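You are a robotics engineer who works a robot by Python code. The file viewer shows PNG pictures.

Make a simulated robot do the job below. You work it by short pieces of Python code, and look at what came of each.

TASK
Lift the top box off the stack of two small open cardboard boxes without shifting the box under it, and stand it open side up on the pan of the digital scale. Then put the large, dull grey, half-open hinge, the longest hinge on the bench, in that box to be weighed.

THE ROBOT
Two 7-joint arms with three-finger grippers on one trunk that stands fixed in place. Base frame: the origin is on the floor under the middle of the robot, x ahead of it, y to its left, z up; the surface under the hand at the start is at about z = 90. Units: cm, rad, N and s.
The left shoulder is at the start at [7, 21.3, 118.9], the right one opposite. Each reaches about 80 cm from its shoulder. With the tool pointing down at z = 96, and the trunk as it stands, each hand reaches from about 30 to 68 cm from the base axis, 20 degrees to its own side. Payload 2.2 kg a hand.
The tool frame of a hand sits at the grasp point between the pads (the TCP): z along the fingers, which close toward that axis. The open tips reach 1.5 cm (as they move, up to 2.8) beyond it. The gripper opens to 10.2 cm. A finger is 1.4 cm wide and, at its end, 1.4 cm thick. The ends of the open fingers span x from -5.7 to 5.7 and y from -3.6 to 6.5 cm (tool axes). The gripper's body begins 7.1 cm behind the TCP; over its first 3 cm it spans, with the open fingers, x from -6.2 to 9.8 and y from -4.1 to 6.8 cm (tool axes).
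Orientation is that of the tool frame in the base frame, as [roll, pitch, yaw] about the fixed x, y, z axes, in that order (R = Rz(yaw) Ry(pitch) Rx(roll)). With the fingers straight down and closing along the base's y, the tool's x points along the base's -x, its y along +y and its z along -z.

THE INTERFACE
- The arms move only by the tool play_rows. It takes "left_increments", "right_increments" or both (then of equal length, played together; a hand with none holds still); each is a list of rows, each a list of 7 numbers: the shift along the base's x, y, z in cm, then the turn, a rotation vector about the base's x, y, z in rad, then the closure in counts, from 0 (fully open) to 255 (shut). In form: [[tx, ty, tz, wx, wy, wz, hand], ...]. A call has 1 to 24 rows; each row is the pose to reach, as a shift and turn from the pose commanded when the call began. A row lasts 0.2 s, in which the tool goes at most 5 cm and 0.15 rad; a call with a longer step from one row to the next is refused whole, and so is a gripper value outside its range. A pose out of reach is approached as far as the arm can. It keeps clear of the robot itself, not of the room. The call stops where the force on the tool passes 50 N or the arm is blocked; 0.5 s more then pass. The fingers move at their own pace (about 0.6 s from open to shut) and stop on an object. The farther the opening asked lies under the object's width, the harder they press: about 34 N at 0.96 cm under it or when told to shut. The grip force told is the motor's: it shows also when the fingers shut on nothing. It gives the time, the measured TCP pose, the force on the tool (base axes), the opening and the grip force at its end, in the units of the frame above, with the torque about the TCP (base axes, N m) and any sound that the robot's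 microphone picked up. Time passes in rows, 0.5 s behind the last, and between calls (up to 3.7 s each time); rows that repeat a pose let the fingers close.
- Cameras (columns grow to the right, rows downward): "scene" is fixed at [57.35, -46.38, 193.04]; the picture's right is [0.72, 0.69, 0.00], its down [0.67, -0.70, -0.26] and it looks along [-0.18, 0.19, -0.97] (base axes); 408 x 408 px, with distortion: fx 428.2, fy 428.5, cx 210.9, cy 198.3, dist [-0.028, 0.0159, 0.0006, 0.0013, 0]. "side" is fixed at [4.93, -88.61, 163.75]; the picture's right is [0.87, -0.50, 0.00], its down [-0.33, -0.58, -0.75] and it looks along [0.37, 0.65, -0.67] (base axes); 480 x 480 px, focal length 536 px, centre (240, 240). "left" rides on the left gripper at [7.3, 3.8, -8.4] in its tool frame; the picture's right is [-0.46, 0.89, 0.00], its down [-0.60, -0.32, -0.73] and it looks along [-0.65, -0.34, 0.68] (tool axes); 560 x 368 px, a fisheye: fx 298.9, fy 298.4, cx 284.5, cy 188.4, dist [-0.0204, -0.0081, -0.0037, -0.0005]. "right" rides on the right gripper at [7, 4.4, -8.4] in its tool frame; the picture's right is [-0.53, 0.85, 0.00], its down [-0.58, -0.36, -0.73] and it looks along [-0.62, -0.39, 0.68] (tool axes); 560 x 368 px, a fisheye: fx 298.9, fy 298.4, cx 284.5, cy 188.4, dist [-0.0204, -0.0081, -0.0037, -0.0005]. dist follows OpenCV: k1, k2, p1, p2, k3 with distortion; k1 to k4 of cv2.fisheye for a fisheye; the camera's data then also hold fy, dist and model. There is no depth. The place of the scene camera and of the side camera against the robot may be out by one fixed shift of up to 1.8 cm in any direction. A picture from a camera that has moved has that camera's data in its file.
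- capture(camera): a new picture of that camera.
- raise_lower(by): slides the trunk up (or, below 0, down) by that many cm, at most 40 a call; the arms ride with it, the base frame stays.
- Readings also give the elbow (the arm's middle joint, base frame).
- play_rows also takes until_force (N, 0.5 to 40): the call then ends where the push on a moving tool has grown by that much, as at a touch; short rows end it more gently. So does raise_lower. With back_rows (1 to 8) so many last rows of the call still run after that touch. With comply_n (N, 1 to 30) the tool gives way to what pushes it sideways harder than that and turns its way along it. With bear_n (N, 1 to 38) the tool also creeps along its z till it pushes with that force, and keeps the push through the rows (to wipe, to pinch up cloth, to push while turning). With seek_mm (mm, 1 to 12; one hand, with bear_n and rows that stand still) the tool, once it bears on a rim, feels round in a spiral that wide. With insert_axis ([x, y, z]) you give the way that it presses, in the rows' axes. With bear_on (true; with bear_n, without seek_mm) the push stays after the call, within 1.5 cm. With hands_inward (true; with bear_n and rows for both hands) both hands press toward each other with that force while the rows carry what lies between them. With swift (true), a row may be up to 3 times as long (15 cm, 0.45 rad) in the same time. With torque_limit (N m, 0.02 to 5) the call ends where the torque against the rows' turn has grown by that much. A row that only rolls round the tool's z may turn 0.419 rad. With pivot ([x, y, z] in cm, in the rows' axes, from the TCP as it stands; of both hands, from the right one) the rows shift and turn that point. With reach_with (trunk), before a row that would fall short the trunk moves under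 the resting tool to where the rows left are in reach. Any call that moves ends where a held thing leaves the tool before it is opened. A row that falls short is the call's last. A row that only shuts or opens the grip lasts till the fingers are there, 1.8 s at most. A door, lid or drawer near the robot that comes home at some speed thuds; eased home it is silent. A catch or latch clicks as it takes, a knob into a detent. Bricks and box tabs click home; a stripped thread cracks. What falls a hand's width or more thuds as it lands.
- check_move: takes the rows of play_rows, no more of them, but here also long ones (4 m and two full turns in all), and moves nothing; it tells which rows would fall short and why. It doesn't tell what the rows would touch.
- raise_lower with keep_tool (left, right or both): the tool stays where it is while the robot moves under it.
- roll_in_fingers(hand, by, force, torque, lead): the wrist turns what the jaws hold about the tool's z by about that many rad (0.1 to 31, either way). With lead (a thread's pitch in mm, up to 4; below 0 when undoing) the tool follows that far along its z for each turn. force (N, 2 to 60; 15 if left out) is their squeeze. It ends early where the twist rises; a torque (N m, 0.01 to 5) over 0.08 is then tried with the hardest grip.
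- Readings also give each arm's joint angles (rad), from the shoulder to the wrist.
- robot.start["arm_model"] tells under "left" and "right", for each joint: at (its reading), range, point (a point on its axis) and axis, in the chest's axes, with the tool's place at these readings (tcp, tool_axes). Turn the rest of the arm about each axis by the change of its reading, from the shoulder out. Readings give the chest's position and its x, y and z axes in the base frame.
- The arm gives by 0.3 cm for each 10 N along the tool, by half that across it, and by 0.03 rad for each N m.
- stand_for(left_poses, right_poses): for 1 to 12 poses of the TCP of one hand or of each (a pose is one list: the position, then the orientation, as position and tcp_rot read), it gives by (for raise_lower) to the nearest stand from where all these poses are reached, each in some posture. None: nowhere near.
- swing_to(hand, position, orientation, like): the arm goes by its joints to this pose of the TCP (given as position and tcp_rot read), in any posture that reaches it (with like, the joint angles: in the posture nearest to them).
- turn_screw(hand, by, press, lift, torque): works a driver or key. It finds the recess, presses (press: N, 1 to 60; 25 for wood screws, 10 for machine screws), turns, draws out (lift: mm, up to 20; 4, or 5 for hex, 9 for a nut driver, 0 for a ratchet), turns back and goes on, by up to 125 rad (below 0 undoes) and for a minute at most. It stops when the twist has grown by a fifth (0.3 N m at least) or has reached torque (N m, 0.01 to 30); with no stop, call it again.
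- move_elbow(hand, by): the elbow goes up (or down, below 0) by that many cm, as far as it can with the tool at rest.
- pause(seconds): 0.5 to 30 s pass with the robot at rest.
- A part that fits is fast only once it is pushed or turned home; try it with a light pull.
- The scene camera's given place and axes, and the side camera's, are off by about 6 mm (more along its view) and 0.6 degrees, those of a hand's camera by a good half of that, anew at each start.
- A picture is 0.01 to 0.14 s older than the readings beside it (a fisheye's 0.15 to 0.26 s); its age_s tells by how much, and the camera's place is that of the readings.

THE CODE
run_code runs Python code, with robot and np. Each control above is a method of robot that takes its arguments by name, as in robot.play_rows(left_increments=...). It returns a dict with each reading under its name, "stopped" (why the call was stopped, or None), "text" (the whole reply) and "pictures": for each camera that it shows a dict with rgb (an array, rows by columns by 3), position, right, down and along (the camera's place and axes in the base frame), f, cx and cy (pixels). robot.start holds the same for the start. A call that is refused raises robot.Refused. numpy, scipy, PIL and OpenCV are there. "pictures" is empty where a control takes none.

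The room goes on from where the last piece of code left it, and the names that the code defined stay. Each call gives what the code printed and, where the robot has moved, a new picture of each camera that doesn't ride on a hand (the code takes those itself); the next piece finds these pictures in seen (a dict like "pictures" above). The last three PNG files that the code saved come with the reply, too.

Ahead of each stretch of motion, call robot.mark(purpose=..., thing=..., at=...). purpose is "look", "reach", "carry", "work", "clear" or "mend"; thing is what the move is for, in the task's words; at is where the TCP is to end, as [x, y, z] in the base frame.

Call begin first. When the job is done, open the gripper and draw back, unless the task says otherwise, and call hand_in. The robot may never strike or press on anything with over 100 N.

Request:
begin()

```text
The code runs in /workdir/runs/start0.
time: 0.0
left_position: [40.6, -7.7, 126.85]
left_tcp_rot: [3.141, 0.0, -3.14]
left_contact_force: [0.0, 0.0, 0.1]
left_torque: [0.0, 0.0, -0.02]
left_opening: 10.01
left_gripper_force: 0.1
left_joint angles: [2.129, -0.101, -1.29, 1.038, 1.981, -2.011, 1.314]
left_elbow: [31.74, 15.48, 135.36]
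right_position: [28.18, -33.53, 121.72]
right_tcp_rot: [-3.14, -0.002, -3.141]
right_contact_force: [-0.6, 0.2, -0.4]
right_torque: [0.0, 0.03, 0.01]
right_opening: 9.97
right_gripper_force: 0.1
right_joint angles: [0.215, 2.007, 0.44, 2.08, -0.84, 1.871, -2.463]
right_elbow: [6.83, -48.25, 132.85]
trunk travel left (down, up): [-72.6, 21.4]
chest position: [0.04, -0.07, 118.87]
chest axes: [[1.0, 0.0, 0.0], [0.0, 1.0, 0.0], [0.0, 0.0, 1.0]]
at 0 s; pictures: scene, side
```

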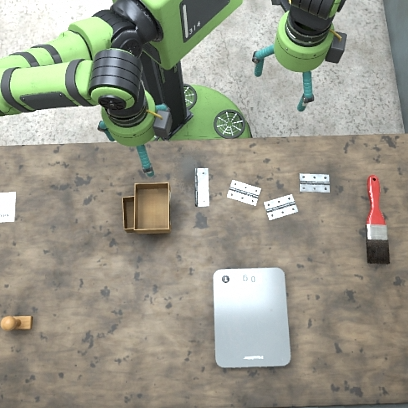

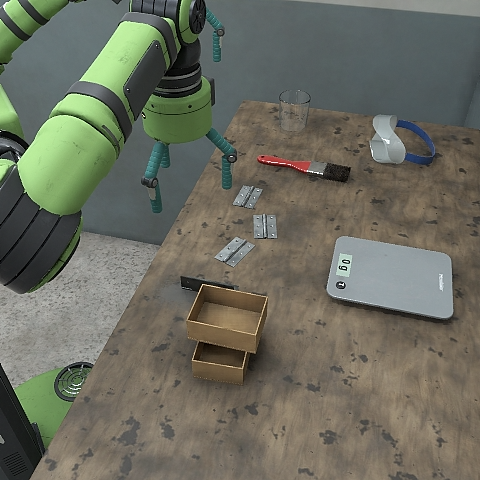

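```python
import cv2, json
from PIL import Image
print(robot.start.keys())
P0=robot.start['pictures']
for k,v in P0.items():
    print(k,{a:(b if a!='rgb' else b.shape) for a,b in v.items()})
def crop(pic,x0,y0,x1,y1,s,name):
    im=pic['rgb'] if isinstance(pic,dict) else pic
    im=cv2.resize(np.ascontiguousarray(im[y0:y1,x0:x1]),None,fx=s,fy=s,interpolation=cv2.INTER_CUBIC)
    Image.fromarray(im).save(name)
crop(P0['scene'],105,150,345,260,5,'a.png')
crop(P0['side'],160,225,300,395,6,'b.png')
r=robot.capture(camera='right'); l=robot.capture(camera='left')
print(r.keys())
R0=r['pictures']['right']; L0=l['pictures']['left']
Image.fromarray(np.vstack([R0['rgb'],L0['rgb']])).save('c.png')
print({a:(b if a!='rgb' else b.shape) for a,b in R0.items()})
print(robot.start['arm_model'])
```

```text
dict_keys(['stopped', 'text', 'time', 'left_position', 'left_tcp_rot', 'left_contact_force', 'left_torque', 'left_opening', 'left_gripper_force', 'left_joint angles', 'left_elbow', 'right_position', 'right_tcp_rot', 'right_contact_force', 'right_torque', 'right_opening', 'right_gripper_force', 'right_joint angles', 'right_elbow', 'trunk travel left (down, up)', 'chest position', 'chest axes', 'pictures', 'arm_model'])
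scene {'position': array([ 57.35, -46.38, 193.04]), 'right': array([0.7206, 0.6933, 0.    ]), 'down': array([ 0.6691, -0.6954, -0.262 ]), 'along': array([-0.1817,  0.1888, -0.9651]), 'f': 428.2, 'cx': 210.9, 'cy': 198.3, 'fy': 428.5, 'dist': array([-0.028 ,  0.0159,  0.0006,  0.0013,  0.    ]), 'model': 'radial', 'age_s': 0.053, 'rgb': (408, 408, 3)}
right {'position': array([ 21.13, -29.  , 130.07]), 'right': array([0.5341, 0.8455, 0.001 ]), 'down': array([ 0.5768, -0.3653,  0.7306]), 'along': array([ 0.6181, -0.3896, -0.6827]), 'f': 298.9, 'cx': 284.5, 'cy': 188.4, 'fy': 298.4, 'dist': array([-0.0204, -0.0081, -0.0037, -0.0005]), 'model': 'fisheye', 'age_s': 0.176, 'rgb': (368, 560, 3)}
left {'position': array([ 33.11,  -3.95, 135.03]), 'right': array([4.645e-01, 8.856e-01, 2.000e-04]), 'down': array([ 0.6049, -0.3175,  0.7303]), 'along': array([ 0.6469, -0.339 , -0.6831]), 'f': 298.9, 'cx': 284.5, 'cy': 188.4, 'fy': 298.4, 'dist': array([-0.0204, -0.0081, -0.0037, -0.0005]), 'model': 'fisheye', 'age_s': 0.205, 'rgb': (368, 560, 3)}
side {'position': array([  4.93, -88.61, 163.75]), 'right': array([ 0.8656, -0.5008,  0.    ]), 'down': array([-0.3335, -0.5764, -0.746 ]), 'along': array([ 0.3736,  0.6457, -0.6659]), 'f': 535.6, 'cx': 240.0, 'cy': 240.0, 'age_s': 0.03, 'rgb': (480, 480, 3)}
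dict_keys(['stopped', 'text', 'taken', 'pictures'])
{'position': array([ 21.13, -29.  , 130.07]), 'right': array([0.5341, 0.8455, 0.001 ]), 'down': array([ 0.5768, -0.3653,  0.7306]), 'along': array([ 0.6181, -0.3896, -0.6827]), 'f': 298.9, 'cx': 284.5, 'cy': 188.4, 'fy': 298.4, 'dist': array([-0.0204, -0.0081, -0.0037, -0.0005]), 'model': 'fisheye', 'age_s': 0.176, 'rgb': (368, 560, 3)}
{'left': {'at': [2.12913, -0.1014, -1.29015, 1.03882, 1.98165, -2.0101, 1.31388], 'range': [[-1.15192, 2.96706], [-0.40143, 2.56563], [-2.56563, 2.56563], [0.03491, 2.51327], [-2.86234, 2.86234], [-2.00713, 2.00713], [-3.00197, 3.00197]], 'point': [[7.0, 14.62, 0.0], [7.0, 21.33, 0.0], [14.63, 20.41, 4.77], [31.79, 15.53, 16.42], [36.26, 8.87, 21.25], [40.62, -7.7, 29.3], [40.62, -7.7, 23.8]], 'axis': [[0.0, -1.0, 0.0], [-0.5298, 0.0, 0.8481], [-0.8437, 0.1013, -0.5271], [0.4853, -0.2755, -0.8298], [-0.2303, 0.8753, -0.4253], [-0.9671, -0.2544, 0.0001], [0.0001, 0.0001, 1.0]], 'slides': [False, False, False, False, False, False, False], 'tcp': [40.62, -7.7, 7.95], 'tool_axes': [[-1.0, -0.0003, 0.0001], [-0.0003, 1.0, -0.0001], [-0.0001, -0.0001, -1.0]]}, 'right': {'at': [0.2145, 2.00678, 0.44017, 2.08061, -0.83898, 1.87134, -2.46301], 'range': [[-1.15192, 2.96706], [-0.40143, 2.56563], [-2.56563, 2.56563], [0.03491, 2.51327], [-2.86234, 2.86234], [-2.00713, 2.00713], [-3.00197, 3.00197]], 'point': [[7.0, -14.62, 0.0], [7.0, -21.33, 0.0], [6.19, -29.53, 3.73], [6.59, -48.15, 14.08], [14.12, -44.83, 18.56], [28.19, -33.48, 24.16], [28.19, -33.48, 18.66]], 'axis': [[0.0, -1.0, 0.0], [-0.9771, 0.0, -0.2129], [-0.0899, -0.9064, 0.4127], [-0.5909, 0.3821, 0.7105], [0.7437, 0.5994, 0.2961], [-0.6275, 0.7786, -0.0001], [0.0001, 0.0, -1.0]], 'slides': [False, False, False, False, False, False, False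], 'tcp': [28.2, -33.48, 2.81], 'tool_axes': [[-1.0, 0.0002, -0.0001], [0.0002, 1.0, 0.0], [0.0001, 0.0, -1.0]]}}
at 0 s; pictures: a.png, b.png, c.png
```

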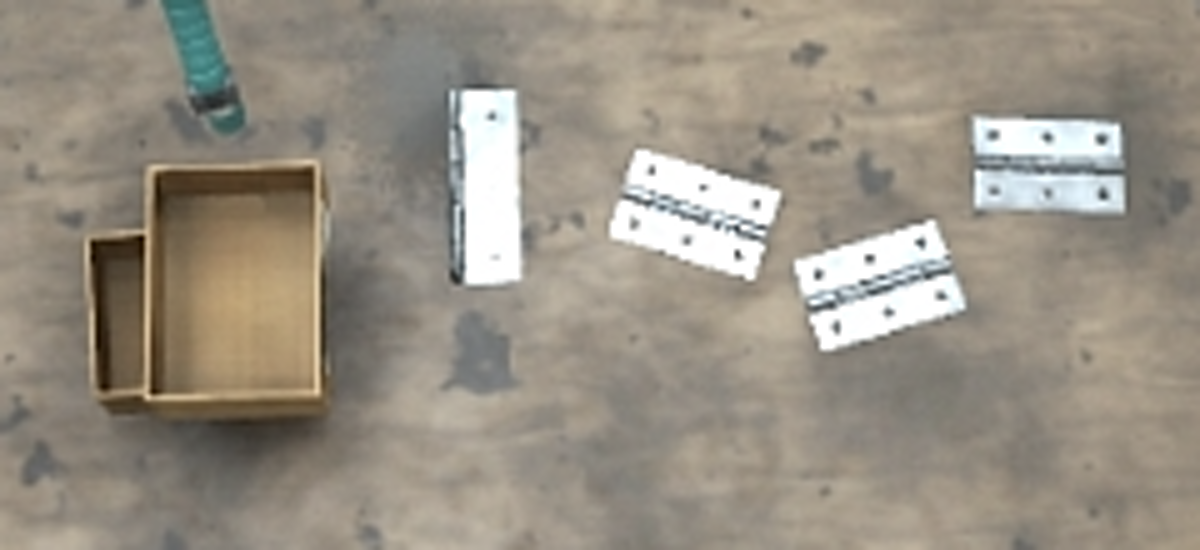

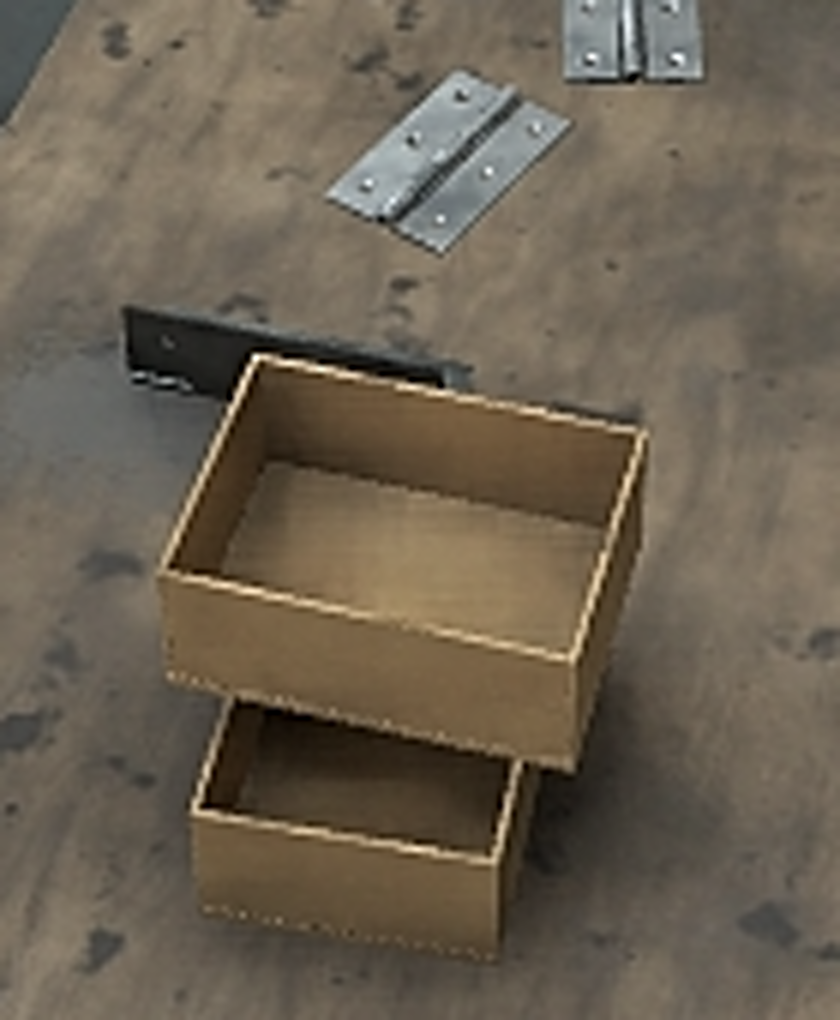

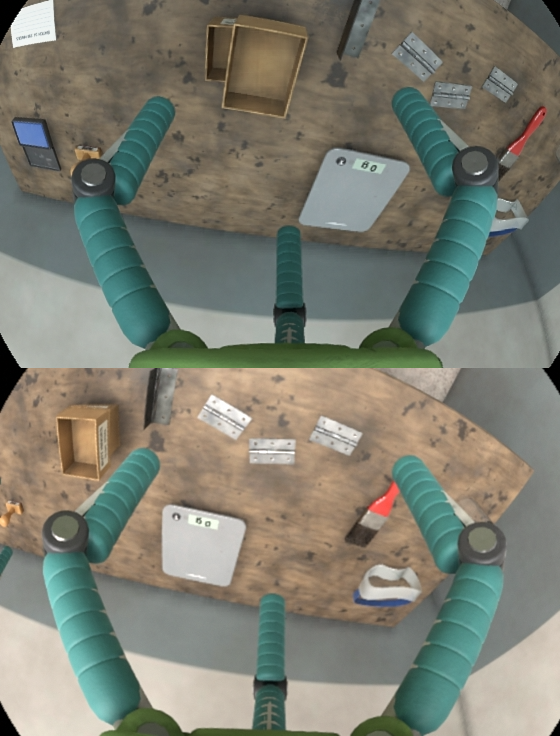

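```python
from scipy.spatial.transform import Rotation as Rot
from scipy.optimize import least_squares
def K(c): return np.array([[c['f'],0,c['cx']],[0,c.get('fy',c['f']),c['cy']],[0,0,1.]])
def axes(c): return np.array([c['right'],c['down'],c['along']],float)
def ray(c,u,v):
    p=np.array([[[u,v]]],float)
    if c.get('model')=='fisheye': q=cv2.fisheye.undistortPoints(p,K(c),np.array(c['dist'],float))[0,0]
    elif 'dist' in c: q=cv2.undistortPoints(p,K(c),np.array(c['dist'],float))[0,0]
    else: q=[(u-c['cx'])/c['f'],(v-c['cy'])/c['f']]
    d=axes(c).T@np.array([q[0],q[1],1]); return d/np.linalg.norm(d)
def proj(c,P):
    P=np.atleast_2d(np.array(P,float)); Q=(P-c['position'])@axes(c).T
    if c.get('model')=='fisheye': o=cv2.fisheye.projectPoints(Q.reshape(-1,1,3),np.zeros(3),np.zeros(3),K(c),np.array(c['dist'],float))[0]
    else: o=cv2.projectPoints(Q.reshape(-1,1,3),np.zeros(3),np.zeros(3),K(c),np.array(c.get('dist',np.zeros(5)),float))[0]
    return o.reshape(-1,2)
def onz(c,u,v,z):
    d=ray(c,u,v); return c['position']+d*(z-c['position'][2])/d[2]
def tri(obs):
    A=np.zeros((3,3));b=np.zeros(3)
    for c,u,v in obs:
        d=ray(c,u,v);M=np.eye(3)-np.outer(d,d);A+=M;b+=M@c['position']
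    p=np.linalg.solve(A,b)
    return p,[np.round(proj(c,p)[0]-[u,v],1) for c,u,v in obs]
def gcrop(pic,x0,y0,x1,y1,s,name=None,pts=None,lines=None,gain=1):
    im=pic['rgb']
    im=cv2.resize(np.ascontiguousarray(im[y0:y1,x0:x1]),None,fx=s,fy=s,interpolation=cv2.INTER_CUBIC)
    if gain!=1: im=(255*(im/255.)**(1/gain)).astype(np.uint8)
    T=lambda p:(int(round((p[0]-x0+.5)*s-.5)),int(round((p[1]-y0+.5)*s-.5)))
    for x in range((x0//10+1)*10,x1,10):
        a=T((x,0))[0]; cv2.line(im,(a,0),(a,8),(255,255,0),1)
        if s>=4 or x%20==0: cv2.putText(im,str(x),(a-12,20),0,0.38,(255,255,0),1)
    for y in range((y0//10+1)*10,y1,10):
        a=T((0,y))[1]; cv2.line(im,(0,a),(8,a),(255,255,0),1); cv2.putText(im,str(y),(10,a+4),0,0.38,(255,255,0),1)
    if pts is not None:
        for p in proj(pic,pts): cv2.circle(im,T(p),3,(255,0,0),1)
    if lines is not None:
        for a,b in lines:
            q=proj(pic,np.linspace(a,b,8))
            for i in range(7): cv2.line(im,T(q[i]),T(q[i+1]),(255,0,255),1)
    if name: Image.fromarray(im).save(name)
    return im
np.set_printoptions(precision=2,suppress=True)
gcrop(R0,195,0,395,130,6,'a.png');
gcrop(L0,45,0,260,125,6,'b.png');
gcrop(P0['side'],315,225,465,330,7,'c.png');
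```

```text
at 0 s; pictures: a.png, b.png, c.png
```

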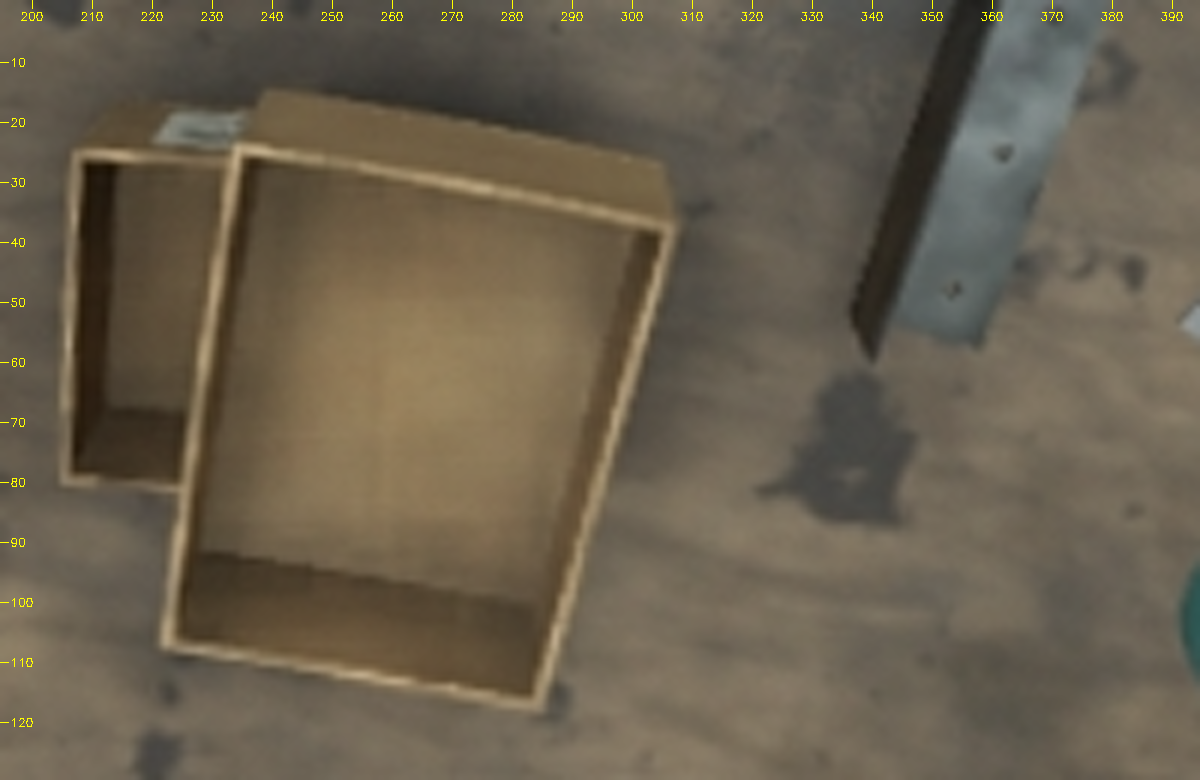

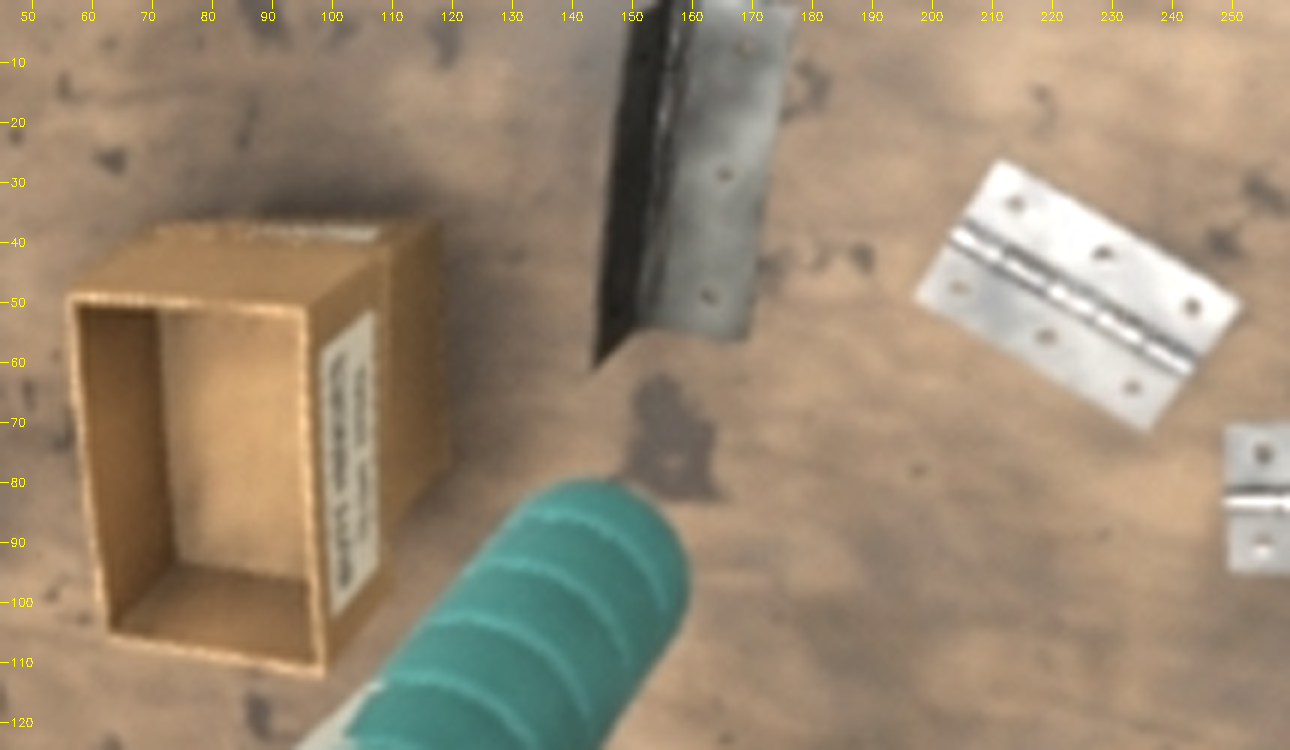

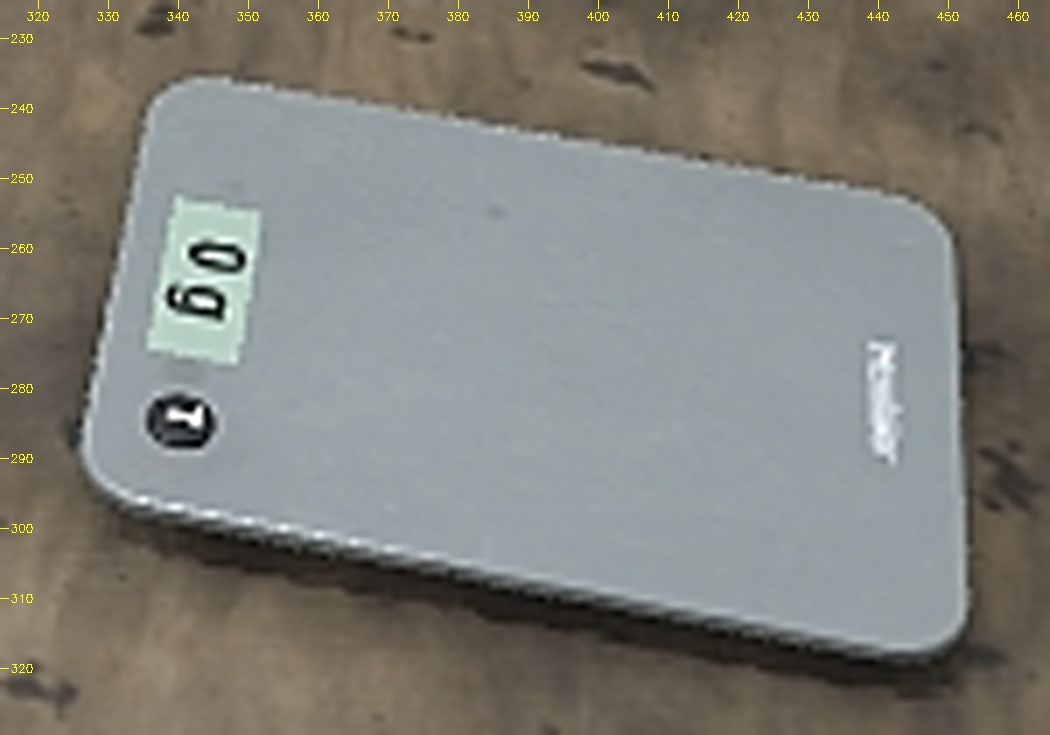

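```python
SC=P0['scene'];SD=P0['side']
def px(x0,y0,s): return lambda a,b:(x0+(a+.5)/s-.5,y0+(b+.5)/s-.5)
fs=px(105,150,5);fd=px(160,225,6);fr=px(195,0,6);fl=px(45,0,6)
obs={
'top_nl':{'SC':fs(150,168),'SD':fd(163,571),'R':fr(237,149),'L':fl(73,298)},
'top_nr':{'SC':fs(319,163),'SD':fd(257,356),'R':fr(674,226),'L':fl(305,308)},
'top_fr':{'SC':fs(319,396),'SD':fd(645,431),'R':fr(540,706),'L':fl(321,671)},
'top_fl':{'SC':fs(147,398),'SD':fd(573,658),'R':fr(167,643),'L':fl(107,634)},
'bot_nl':{'SC':fs(89,239),'SD':fd(196,808),'R':fr(77,155)},
'bot_fl':{'SC':fs(97,397),'SD':fd(497,860),'R':fr(67,479)},
'h2_a':{'SC':fs(637,148),'SD':fd(326,196),'L':fl(1001,158)},
'h2_b':{'SC':fs(783,189),'SD':fd(458,68),'L':fl(1242,305)},
'h2_c':{'SC':fs(755,281),'SD':fd(574,122),'L':fl(1149,433)},
'h2_d':{'SC':fs(609,237),'SD':fd(441,254),'L':fl(914,295)},
'H_flat_far':{'SC':fs(521,281),'R':fr(981,345),'L':fl(748,340),'SD':fd(472,368)},
'H_hole_far':{'SC':fs(495,258),'R':fr(953,290),'L':fl(710,296)},
'H_hole_mid':{'R':fr(1004,153),'L':fl(725,174)},
'H_hole_near':{'SC':fs(492,116),'L':fl(745,47)},
'H_up_far':{'R':fr(873,364),'L':fl(594,372),'SD':fd(445,368)},
'stain':{'SC':fs(484,368),'R':fr(853,474),'L':fl(675,461)},
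}
cams={'SC':SC,'SD':SD,'R':R0,'L':L0}
for k,o in obs.items():
    p,e=tri([(cams[c],*uv) for c,uv in o.items()])
    print(k,p,dict(zip(o,e)))
    if 'R' in o and 'L' in o: print('     RL',tri([(cams[c],*o[c]) for c in 'RL']))
gcrop(R0,290,20,560,240,4,'a.png');
gcrop(L0,150,20,420,230,4,'b.png');
a=gcrop(SC,200,160,400,380,4);b=gcrop(SD,200,140,400,360,4)
Image.fromarray(np.hstack([a,b])).save('c.png')
```

```text
top_nl [ 24.8  -37.7   99.19] {'SC': array([0.3, 1. ]), 'SD': array([-0.1, -1.4]), 'R': array([-2.4, -4. ]), 'L': array([0.4, 1.4])}
     RL (array([ 24.95, -37.44,  99.62]), [array([-0.2, -3.3]), array([0.2, 2.2])])
top_nr [ 30.22 -32.16  99.29] {'SC': array([0.2, 0.9]), 'SD': array([-0.9, -1. ]), 'R': array([-1.6, -3.9]), 'L': array([0.4, 2.4])}
     RL (array([ 30.24, -32.  ,  99.59]), [array([-0. , -3.6]), array([0.1, 2.7])])
top_fr [ 37.87 -39.79  99.21] {'SC': array([0. , 0.8]), 'SD': array([-2. , -0.8]), 'R': array([-1.8, -2.2]), 'L': array([1.1, 2.4])}
     RL (array([ 37.61, -39.35,  99.8 ]), [array([ 0.1, -2.7]), array([-0.1,  2.1])])
top_fl [ 32.38 -45.24  99.08] {'SC': array([-0.2,  1. ]), 'SD': array([-1.6, -1.5]), 'R': array([-2.2, -2.9]), 'L': array([1.2, 2. ])}
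     RL (array([ 32.24, -44.61,  99.86]), [array([ 0., -3.]), array([-0.1,  2.2])])
bot_nl [ 23.65 -41.72  94.57] {'SC': array([0.3, 0.9]), 'SD': array([ 1. , -1.4]), 'R': array([-1.9, -2.6])}
bot_fl [ 29.53 -46.79  94.45] {'SC': array([0.1, 1.4]), 'SD': array([-0.1, -1.8]), 'R': array([-1.5, -2.1])}
h2_a [ 38.63 -19.22  90.52] {'SC': array([0.2, 1. ]), 'SD': array([-2.1, -0.1]), 'L': array([0.2, 1.2])}
h2_b [ 45.4  -15.98  90.77] {'SC': array([-0.2,  1.5]), 'SD': array([-2.4, -0.4]), 'L': array([0.7, 1.2])}
h2_c [ 47.51 -20.24  90.51] {'SC': array([0., 1.]), 'SD': array([-2.3,  0.2]), 'L': array([0.5, 1.5])}
h2_d [ 40.67 -23.46  90.34] {'SC': array([0.1, 0.5]), 'SD': array([-1.8,  0.3]), 'L': array([0.4, 1.4])}
H_flat_far [ 39.18 -28.25  90.44] {'SC': array([-0. ,  1.1]), 'R': array([-0.6, -2.7]), 'L': array([0.3, 2.3]), 'SD': array([-1.4, -0.8])}
     RL (array([ 39.12, -28.17,  90.68]), [array([ 0.1, -2.7]), array([0. , 2.3])])
H_hole_far [ 37.38 -28.15  90.93] {'SC': array([0.2, 0. ]), 'R': array([-0.1, -2.9]), 'L': array([-0.2,  2.4])}
     RL (array([ 37.41, -28.13,  90.91]), [array([ 0.1, -2.8]), array([0. , 2.4])])
H_hole_mid [ 34.85 -25.56  90.95] {'R': array([ 0. , -2.9]), 'L': array([0.1, 2.5])}
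     RL (array([ 34.85, -25.56,  90.95]), [array([ 0. , -2.9]), array([0.1, 2.5])])
H_hole_near [ 31.96 -22.91  90.51] {'SC': array([-0.1, -0.1]), 'L': array([0.2, 0.1])}
H_up_far [ 37.   -30.67  93.65] {'R': array([-1. , -2.5]), 'L': array([0.8, 2.8]), 'SD': array([-0.8, -0.2])}
     RL (array([ 36.85, -30.51,  94.02]), [array([ 0.1, -3. ]), array([0. , 2.5])])
stain [ 40.77 -32.46  90.63] {'SC': array([ 0.1, -0. ]), 'R': array([-0.1, -2.5]), 'L': array([-0.1,  2.1])}
     RL (array([ 40.77, -32.45,  90.65]), [array([ 0.1, -2.5]), array([-0. ,  2.1])])
at 0 s; pictures: a.png, b.png, c.png
```

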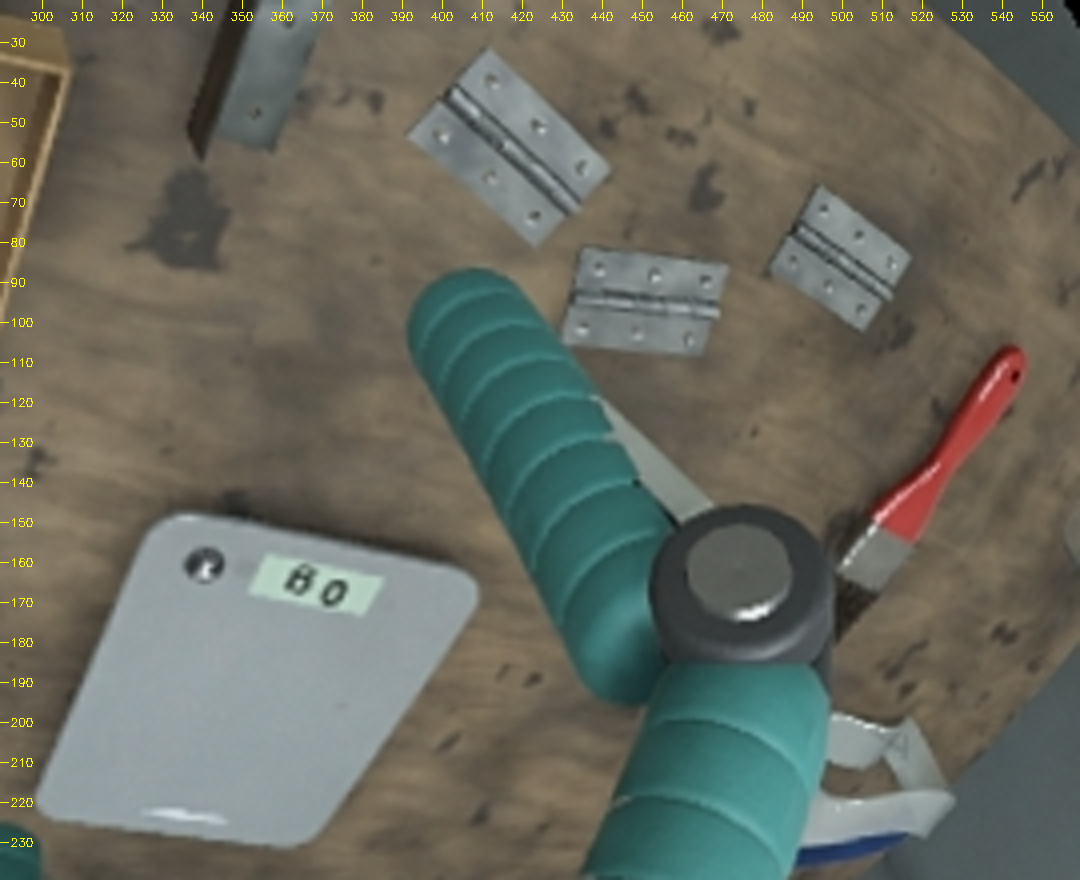

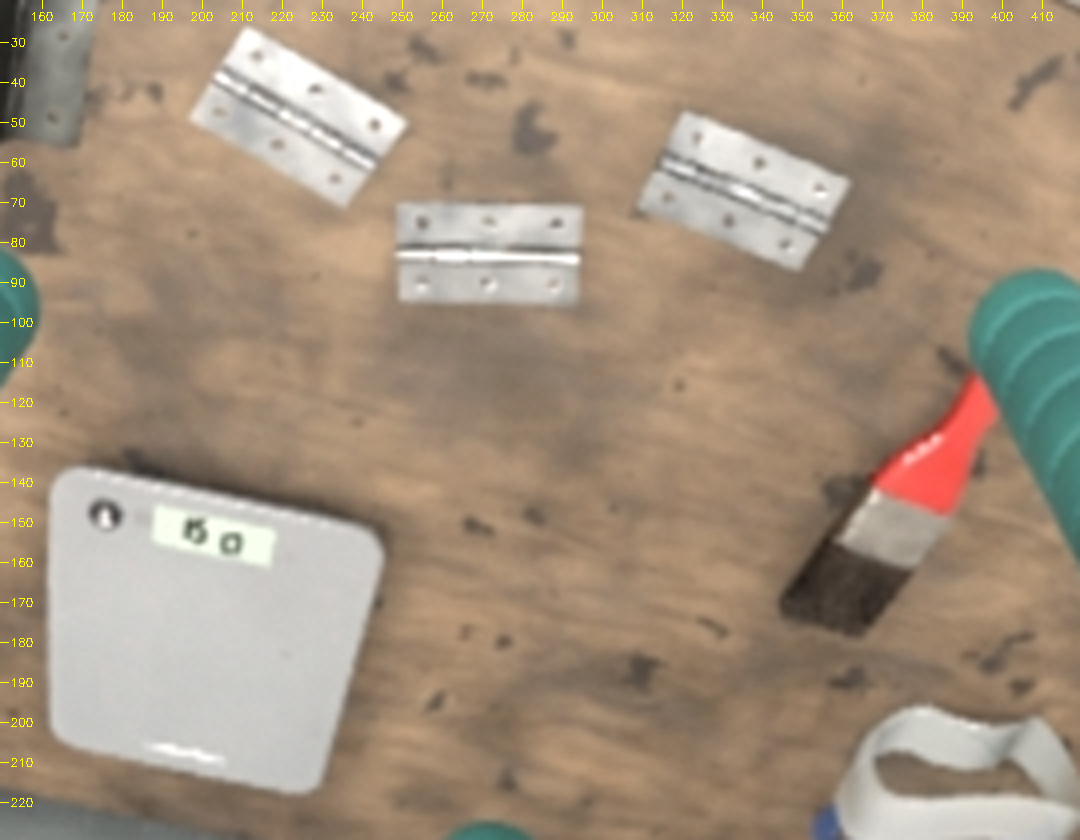

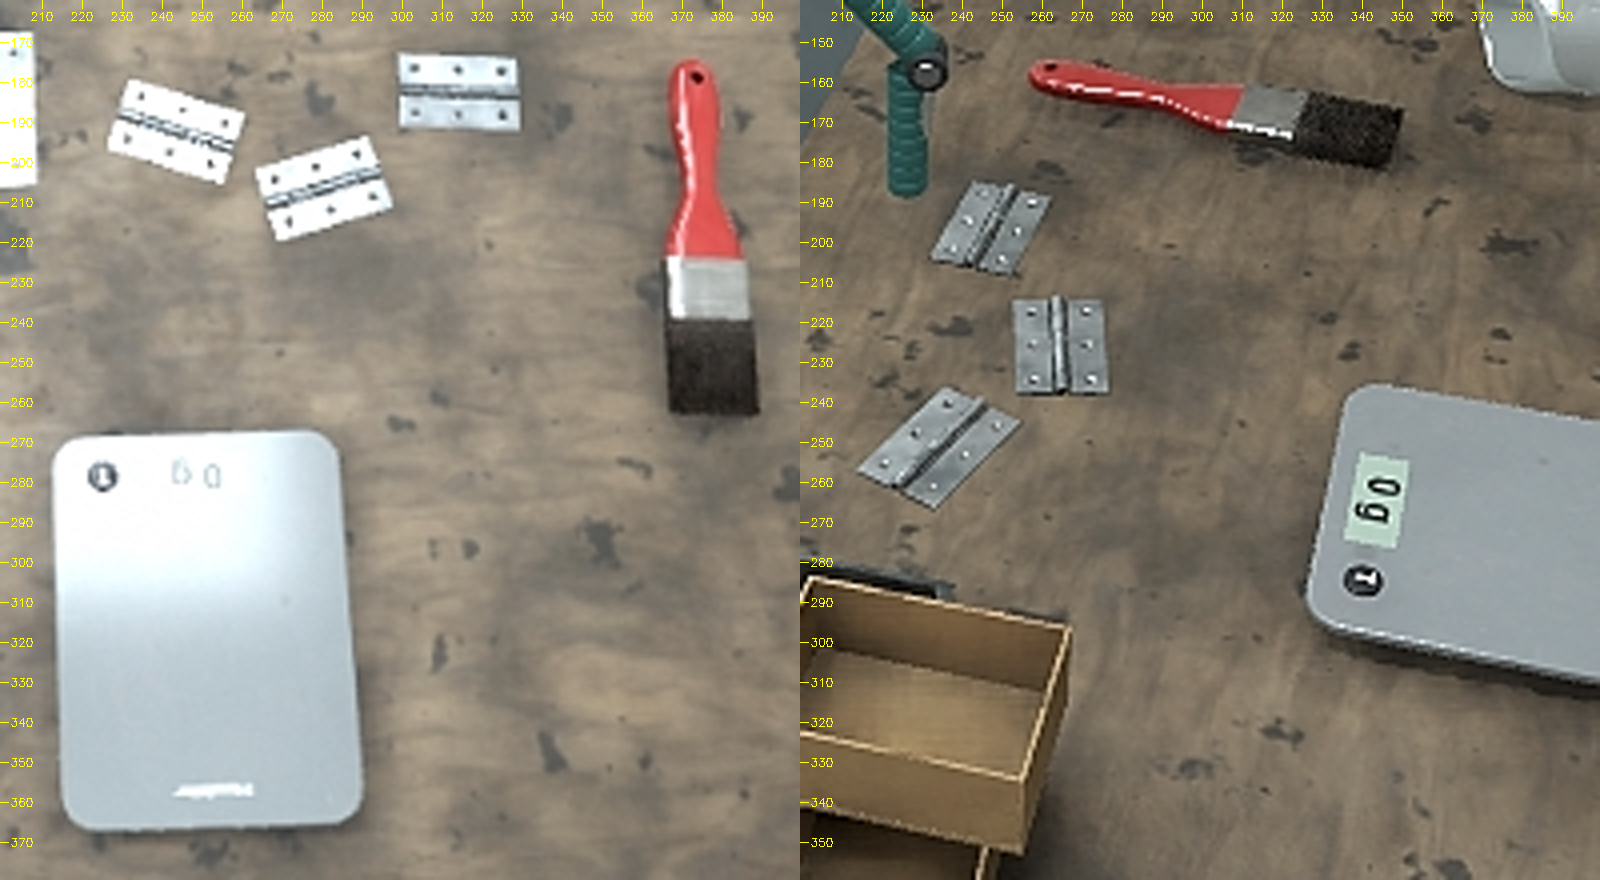

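```python
gr=px(290,20,4);gl=px(150,20,4);gs=px(200,160,4);gd=lambda a,b:px(200,140,4)(a-800,b);hd=px(315,225,7)
obs['h2_a']['R']=gr(488,47);obs['h2_b']['R']=gr(613,170);obs['h2_c']['R']=gr(537,247);obs['h2_d']['R']=gr(405,135)
obs.update({
'h3_a':{'SC':gs(254,169),'SD':gd(1016,394),'R':gr(583,247),'L':gl(396,203)},
'h3_b':{'SC':gs(369,136),'SD':gd(1011,300),'R':gr(729,264),'L':gl(584,206)},
'h3_c':{'SC':gs(394,208),'SD':gd(1102,300),'R':gr(703,355),'L':gl(578,305)},
'h3_d':{'SC':gs(277,241),'SD':gd(1111,393),'R':gr(560,346),'L':gl(399,302)},
'h4_a':{'SC':gs(398,52),'SD':gd(931,259),'R':gr(820,184),'L':gl(684,110)},
'h4_b':{'SC':gs(517,57),'SD':gd(974,179),'R':gr(913,256),'L':gl(851,179)},
'h4_c':{'SC':gs(521,131),'SD':gd(1052,195),'R':gr(864,331),'L':gl(800,272)},
'h4_d':{'SC':gs(399,129),'SD':gd(1012,276),'R':gr(768,273),'L':gl(637,206)},
'tare':{'SC':gs(103,476),'SD':hd(181,422),'R':gr(204,565),'L':gl(105,515)},
'dot':{'SC':gs(285,600),'SD':hd(496,212),'R':gr(342,705),'L':gl(287,654)},
'logo':{'SC':gs(214,791),'SD':hd(884,402),'R':gr(184,817),'L':gl(185,753)},
'brushhole':{'SC':gs(696,77),'SD':gd(1049,67),'R':gr(1014,376)},
'st2':{'SC':gs(400,424),'SD':gd(1351,351),'L':gl(479,526)},
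'st3':{'SC':gs(319,101),'SD':gd(952,326),'L':gl(533,128),'R':gr(706,190)},
'd1':{'SD':hd(146,349),'R':gr(264,554),'L':gl(154,505)},
'd2':{'SD':hd(175,197),'R':gr(385,577),'L':gl(277,528)},
'd3':{'SD':hd(262,211),'R':gr(364,617),'L':gl(271,568)},
'd4':{'SD':hd(237,364),'R':gr(248,595),'L':gl(151,545)},
})
import copy
def adj(c,x):
    c2=dict(c);R=Rot.from_rotvec(x[3:6]).as_matrix()
    c2['position']=c['position']+x[:3]
    for k in('right','down','along'):c2[k]=R@c[k]
    return c2
names=list(obs);cn=list(cams)
sig={'SC':(1.0,.0105),'SD':(1.0,.0105),'R':(.25,.005),'L':(.25,.005)}
X0=np.array([tri([(cams[c],*uv) for c,uv in obs[k].items()])[0] for k in names])
def res(x):
    cs={c:adj(cams[c],x[6*i:6*i+6]) for i,c in enumerate(cn)};X=x[24:].reshape(-1,3);r=[]
    for i,c in enumerate(cn):
        r+=list(x[6*i:6*i+3]/sig[c][0])+list(x[6*i+3:6*i+6]/sig[c][1])
        idx=[j for j,k in enumerate(names) if c in obs[k]]
        r+=list(((proj(cs[c],X[idx])-np.array([obs[names[j]][c] for j in idx]))/.4).ravel())
    return np.array(r)
s=least_squares(res,np.r_[np.zeros(24),X0.ravel()],loss='soft_l1',f_scale=2)
print(s.cost)
np.set_printoptions(precision=3)
print(s.x[:24].reshape(4,6))
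np.set_printoptions(precision=2)
CA={c:adj(cams[c],s.x[6*i:6*i+6]) for i,c in enumerate(cn)};DX={c:s.x[6*i:6*i+6] for i,c in enumerate(cn)}
X=dict(zip(names,s.x[24:].reshape(-1,3)))
for k in names: print(k,X[k],max(np.abs(proj(CA[c],X[k])[0]-uv).max() for c,uv in obs[k].items()).round(2))
for a,b in [('top_nl','top_nr'),('top_fl','top_fr'),('top_nl','top_fl'),('top_nr','top_fr'),('h2_a','h2_b'),('h3_a','h3_b'),('H_hole_near','H_hole_far'),('bot_nl','bot_fl')]:
    d=X[b]-X[a];print(a,b,np.linalg.norm(d).round(2),np.degrees(np.arctan2(d[1],d[0])).round(1))
zs=X['dot'][2]
for uv in [gs(52,436),gs(338,430),gs(365,825),gs(62,830)]: print(onz(CA['SC'],*uv,zs))
```

```text
34.13491653327223
[[ 0.228 -0.159  0.392 -0.004 -0.001 -0.009]
 [ 0.774  1.068 -1.313 -0.001  0.002  0.003]
 [-0.479 -0.074  0.081  0.002  0.001  0.003]
 [ 0.35   0.025 -0.036 -0.001 -0.002  0.001]]
top_nl [ 24.88 -37.83  98.98] 0.51
top_nr [ 30.32 -32.27  98.93] 0.27
top_fr [ 37.97 -39.88  98.94] 0.35
top_fl [ 32.45 -45.36  98.93] 0.23
bot_nl [ 23.6  -41.78  94.53] 0.29
bot_fl [ 29.46 -46.85  94.4 ] 0.13
h2_a [ 38.95 -19.31  90.11] 0.23
h2_b [ 45.73 -16.11  90.25] 0.73
h2_c [ 47.8  -20.31  90.08] 0.3
h2_d [ 40.95 -23.56  90.02] 0.41
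H_flat_far [ 39.33 -28.3   90.  ] 0.13
H_hole_far [ 37.61 -28.29  90.16] 0.28
H_hole_mid [ 34.97 -25.65  90.3 ] 0.02
H_hole_near [ 32.39 -23.09  90.19] 0.08
H_up_far [ 37.03 -30.68  93.38] 0.13
stain [ 41.05 -32.69  89.88] 0.18
h3_a [ 48.58 -18.38  90.15] 0.28
h3_b [ 52.33 -11.79  90.06] 0.47
h3_c [ 56.49 -14.13  90.03] 0.31
h3_d [ 52.7  -20.74  90.18] 0.38
h4_a [50.24 -6.39 90.08] 0.65
h4_b [55.85 -1.4  90.15] 0.41
h4_c [59.06 -4.91 90.08] 0.4
h4_d [53.43 -9.95 90.03] 0.75
tare [ 54.57 -38.78  91.87] 0.2
dot [ 67.04 -36.65  91.65] 0.25
logo [ 70.92 -47.26  91.76] 0.28
brushhole [64.82  4.76 91.37] 0.25
st2 [ 65.45 -24.05  89.93] 0.23
st3 [ 48.46 -12.06  89.93] 0.48
d1 [ 55.4  -36.23  91.83] 0.15
d2 [ 59.71 -31.87  91.7 ] 0.3
d3 [ 61.47 -33.56  91.83] 0.24
d4 [ 57.16 -37.86  91.93] 0.44
top_nl top_nr 7.79 45.6
top_fl top_fr 7.77 44.8
top_nl top_fl 10.68 -44.8
top_nr top_fr 10.79 -44.9
h2_a h2_b 7.51 25.2
h3_a h3_b 7.58 60.3
H_hole_near H_hole_far 7.37 -44.8
bot_nl bot_fl 7.75 -40.9
[ 50.79 -39.06  91.65]
[ 62.83 -27.23  91.65]
[ 78.29 -42.78  91.65]
[ 66.16 -54.58  91.65]
at 0 s; pictures: none, as the robot has not moved
```

```python
a0=np.radians(-44.85)
U=np.array([np.cos(a0),np.sin(a0),0]);V=np.array([-np.sin(a0),np.cos(a0),0]);Z=np.array([0,0,1.])
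def W(u,v,z): return u*U+v*V+z*Z
def uvz(p): return np.array([np.dot(p,U),np.dot(p,V),p[2]])
for k in ['top_nl','top_nr','top_fr','top_fl','bot_nl','bot_fl','H_flat_far','H_hole_far','H_hole_mid','H_hole_near','H_up_far','tare','d3','logo']: print(k,uvz(X[k]))
print('scale c',uvz(np.array([64.52,-40.91,91.75])))
def Rtool(tilt):
    t=np.radians(tilt);z=-Z*np.cos(t)+U*np.sin(t);y=V;return np.c_[np.cross(y,z),y,z]
cmdP=np.array(robot.start['right_position'],float);cmdR=Rot.from_euler('xyz',robot.start['right_tcp_rot']).as_matrix();cmdG=0
def row(P,R,g): return [*map(float,P-cmdP),*map(float,Rot.from_matrix(R@cmdR.T).as_rotvec()),float(g)]
for tilt in (12,16,20):
    R=Rtool(tilt)
    way=[W(49.6,-9.6,106),W(49.6,-9.6,98.5),W(49.6,-9.6,104),W(75,12.3,102),W(75,12.3,95.8),W(75,12.3,103),W(42.9,4.1,102),W(42.9,4.1,93.6),W(42.9,4.1,102),W(75,14.8,103),W(75,14.8,95.6)]
    print(tilt,robot.check_move(right_increments=[row(p,R,150) for p in way])['text'])
```

```text
top_nl [44.32 -9.27 98.98]
top_nr [44.25 -1.49 98.93]
top_fr [55.04 -1.5  98.94]
top_fl [54.99 -9.27 98.93]
bot_nl [ 46.19 -12.97  94.53]
bot_fl [ 53.92 -12.44  94.4 ]
H_flat_far [47.84  7.67 90.  ]
H_hole_far [46.62  6.47 90.16]
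H_hole_mid [42.89  6.48 90.3 ]
H_hole_near [39.25  6.47 90.19]
H_up_far [47.89  4.37 93.38]
tare [66.03 10.99 91.87]
d3 [67.25 19.56 91.83]
logo [83.6  16.51 91.76]
scale c [74.59 16.5  91.75]
12 every row is in reach
16 right hand would fall short: row 7, 8, 9 (row 7: joint 4 at its end (1 is at the shoulder); short by 1.1 cm and 0.0 rad; another posture of the arm reaches the last pose; with reach_with the robot looks for a place from which the rows are in reach)
20 right hand would fall short: row 2, 3, 7, 8, 9 (row 2: joint 4 at its end (1 is at the shoulder); short by 7.2 cm and 0.0 rad; another posture of the arm reaches the last pose; with reach_with the robot looks for a place from which the rows are in reach)
at 0 s; pictures: scene, side
```

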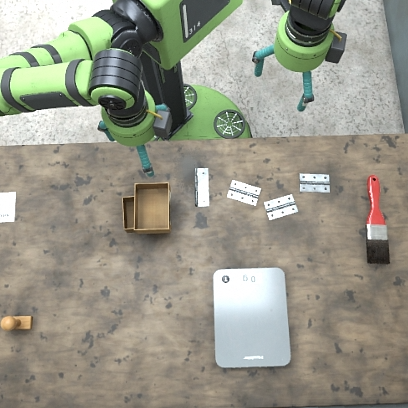

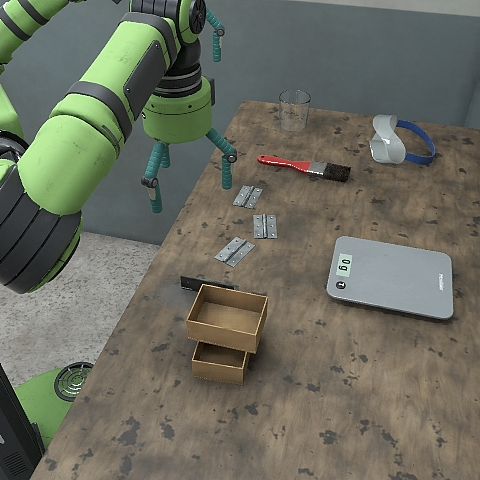

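```python
for tilt,uu in ((12,76),(12,77),(13,76.5),(14,77),(10,75)):
    R=Rtool(tilt)
    way=[W(49.6,-9.6,106),W(49.6,-9.6,98.5),W(49.6,-9.6,104),W(uu,12.3,102),W(uu,12.3,95.8),W(uu,12.3,103),W(42.9,4.1,102),W(42.9,4.1,93.3),W(42.9,4.1,102),W(uu,14.8,103),W(uu,14.8,95.6)]
    print(tilt,uu,robot.check_move(right_increments=[row(p,R,150) for p in way])['text'])
```

```text
12 76 every row is in reach
12 77 every row is in reach
13 76.5 right hand would fall short: row 8, 9 (row 8: joint 4 at its end (1 is at the shoulder); short by 7.6 cm and 0.0 rad; another posture of the arm reaches the last pose; with reach_with the robot looks for a place from which the rows are in reach)
14 77 right hand would fall short: row 7, 8, 9 (row 7: joint 4 at its end (1 is at the shoulder); short by 0.5 cm and 0.0 rad; another posture of the arm reaches the last pose; with reach_with the robot looks for a place from which the rows are in reach)
10 75 every row is in reach
at 0 s; pictures: scene, side
```

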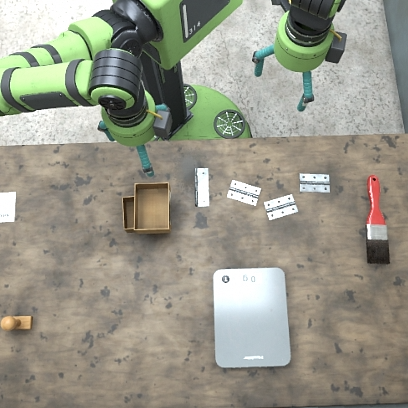

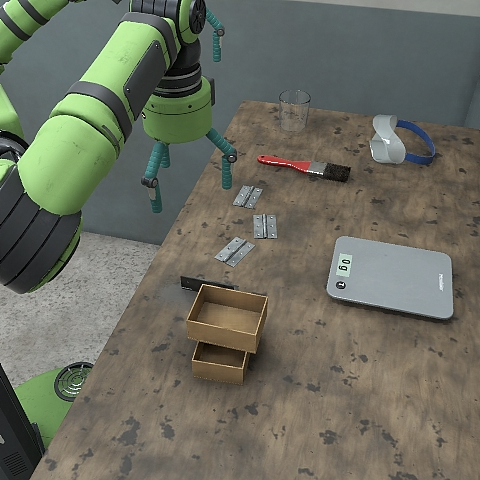

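```python
from scipy.spatial.transform import Slerp
def ease(t): return .5-.5*np.cos(np.pi*t)
def bez(ps,n):
    ps=np.array(ps,float);T=np.linspace(0,1,400)
    from math import comb
    m=len(ps)-1;C=sum(comb(m,i)*((1-T)**(m-i)*T**i)[:,None]*ps[i] for i in range(m+1))
    L=np.r_[0,np.cumsum(np.linalg.norm(np.diff(C,axis=0),axis=1))]
    S=ease(np.arange(1,n+1)/n)
    return np.array([np.interp(S*L[-1],L,C[:,k]) for k in range(3)]).T,S
def plan(ctrl,n,R=None,g=None):
    R=cmdR if R is None else R;g=cmdG if g is None else g
    Ps,S=bez([cmdP]+list(ctrl),n);sl=Slerp([0,1],Rot.from_matrix([cmdR,R]))
    return [(p,sl(min(s,1)).as_matrix(),cmdG+(g-cmdG)*min(1,s*1.3)) for p,s in zip(Ps,S)]
def play(poses,**kw):
    global cmdP,cmdR,cmdG,last
    last=robot.play_rows(right_increments=[row(*p) for p in poses],**kw)
    cmdP,cmdR,cmdG=poses[-1]
    if last['stopped']:
        cmdP=np.array(last['right_position'],float)
    print('\n'.join(l for l in last['text'].split('\n') if not l.startswith('left_') and not l.startswith('chest axes')))
    Rm=Rot.from_euler('xyz',last['right_tcp_rot']).as_matrix()
    print('uvz',uvz(last['right_position']),'cmd',uvz(cmdP),'rot err deg',np.degrees(uvz(Rot.from_matrix(Rm@cmdR.T).as_rotvec())),'stopped',last['stopped'])
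    return last
Rstart=cmdR.copy()
mount=np.r_[Rstart.T@DX['R'][:3],Rstart.T@DX['R'][3:]]
def hand():
    c=robot.capture(camera='right')['pictures']['right']
    c['Rt']=Rot.from_euler('xyz',last['right_tcp_rot']).as_matrix();c['Pt']=np.array(last['right_position'],float);return c
def cal(c,m=None):
    m=mount if m is None else m
    return adj(c,np.r_[c['Rt']@m[:3],c['Rt']@m[3:]])
R0['Rt']=Rstart;R0['Pt']=cmdP.copy()
RT=Rtool(11)
goal=W(49.65,-9.57,105)
robot.mark(purpose='reach',thing='top box',at=list(W(49.65,-9.57,98.6)))
play(plan([goal+6*Z,goal],12,RT,135))
R1=hand()
rim=[X[k] for k in('top_nl','top_nr','top_fr','top_fl')]
gcrop(cal(R1),0,0,560,368,2,'a.png',pts=rim);
```

```text
time: 2.9
right_position: [28.6, -41.84, 105.0]
right_tcp_rot: [-3.14, 0.196, 2.359]
right_contact_force: [-0.2, -0.1, -0.3]
right_torque: [0.0, 0.02, -0.01]
right_opening: 4.73
right_gripper_force: 0.1
right_joint angles: [0.756, 2.075, -0.691, 2.396, -1.421, 1.333, -1.864]
right_elbow: [-0.32, -48.74, 129.63]
right joints allow a turn about the tool's z of: [5.061, -1.047]
trunk travel left (down, up): [-72.6, 21.4]
chest position: [0.03, -0.08, 118.87]
uvz [ 49.78  -9.49 105.  ] cmd [ 49.65  -9.57 105.  ] rot err deg [-0.09 -0.23 -0.01] stopped None
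at 3 s; pictures: scene, side, a.png
```

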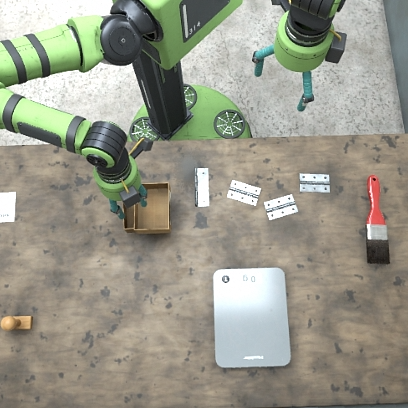

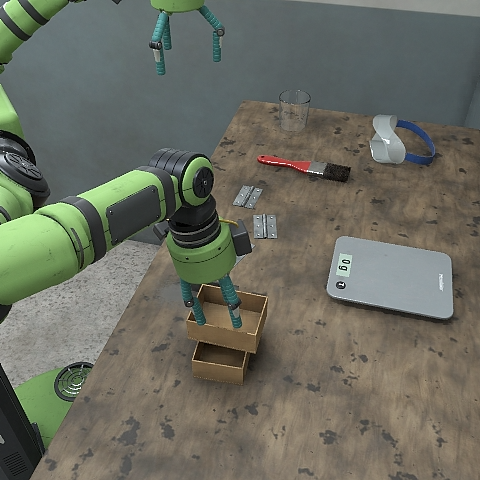

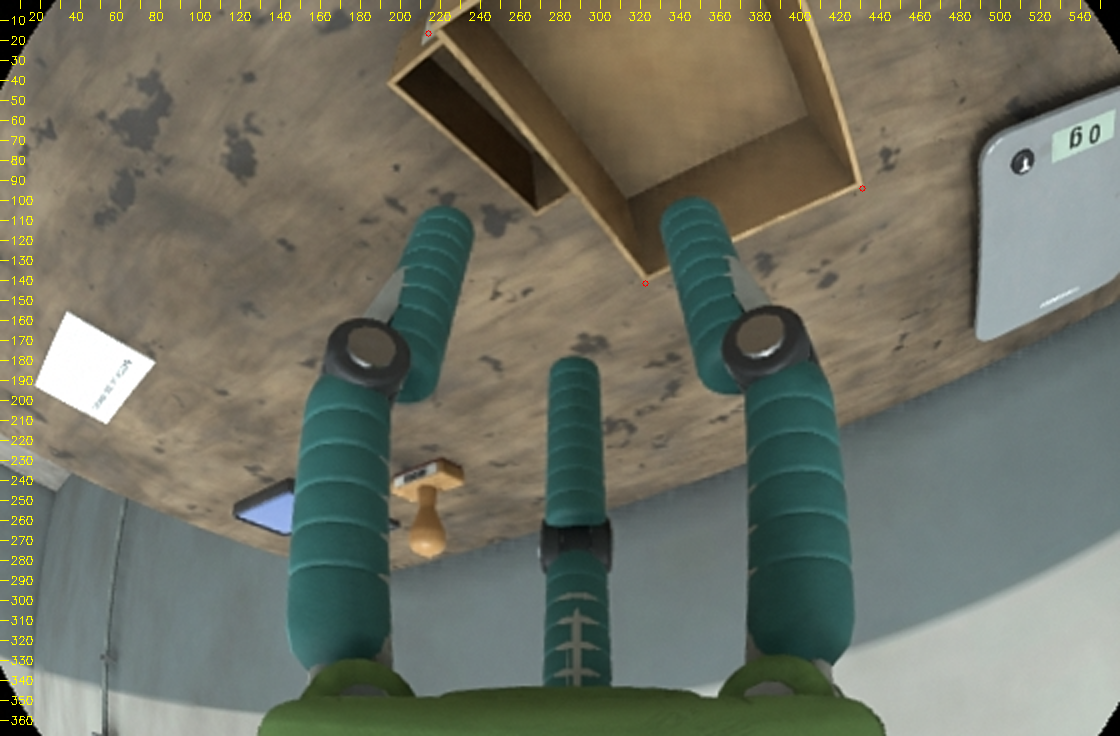

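```python
S1=dict(seen)
gcrop(R1,180,0,450,210,5,'a.png');
gcrop(S1['side'],170,265,280,390,8,'b.png');
gcrop(S1['scene'],95,170,180,245,10,'c.png');
```

```text
at 3 s; pictures: a.png, b.png, c.png
```

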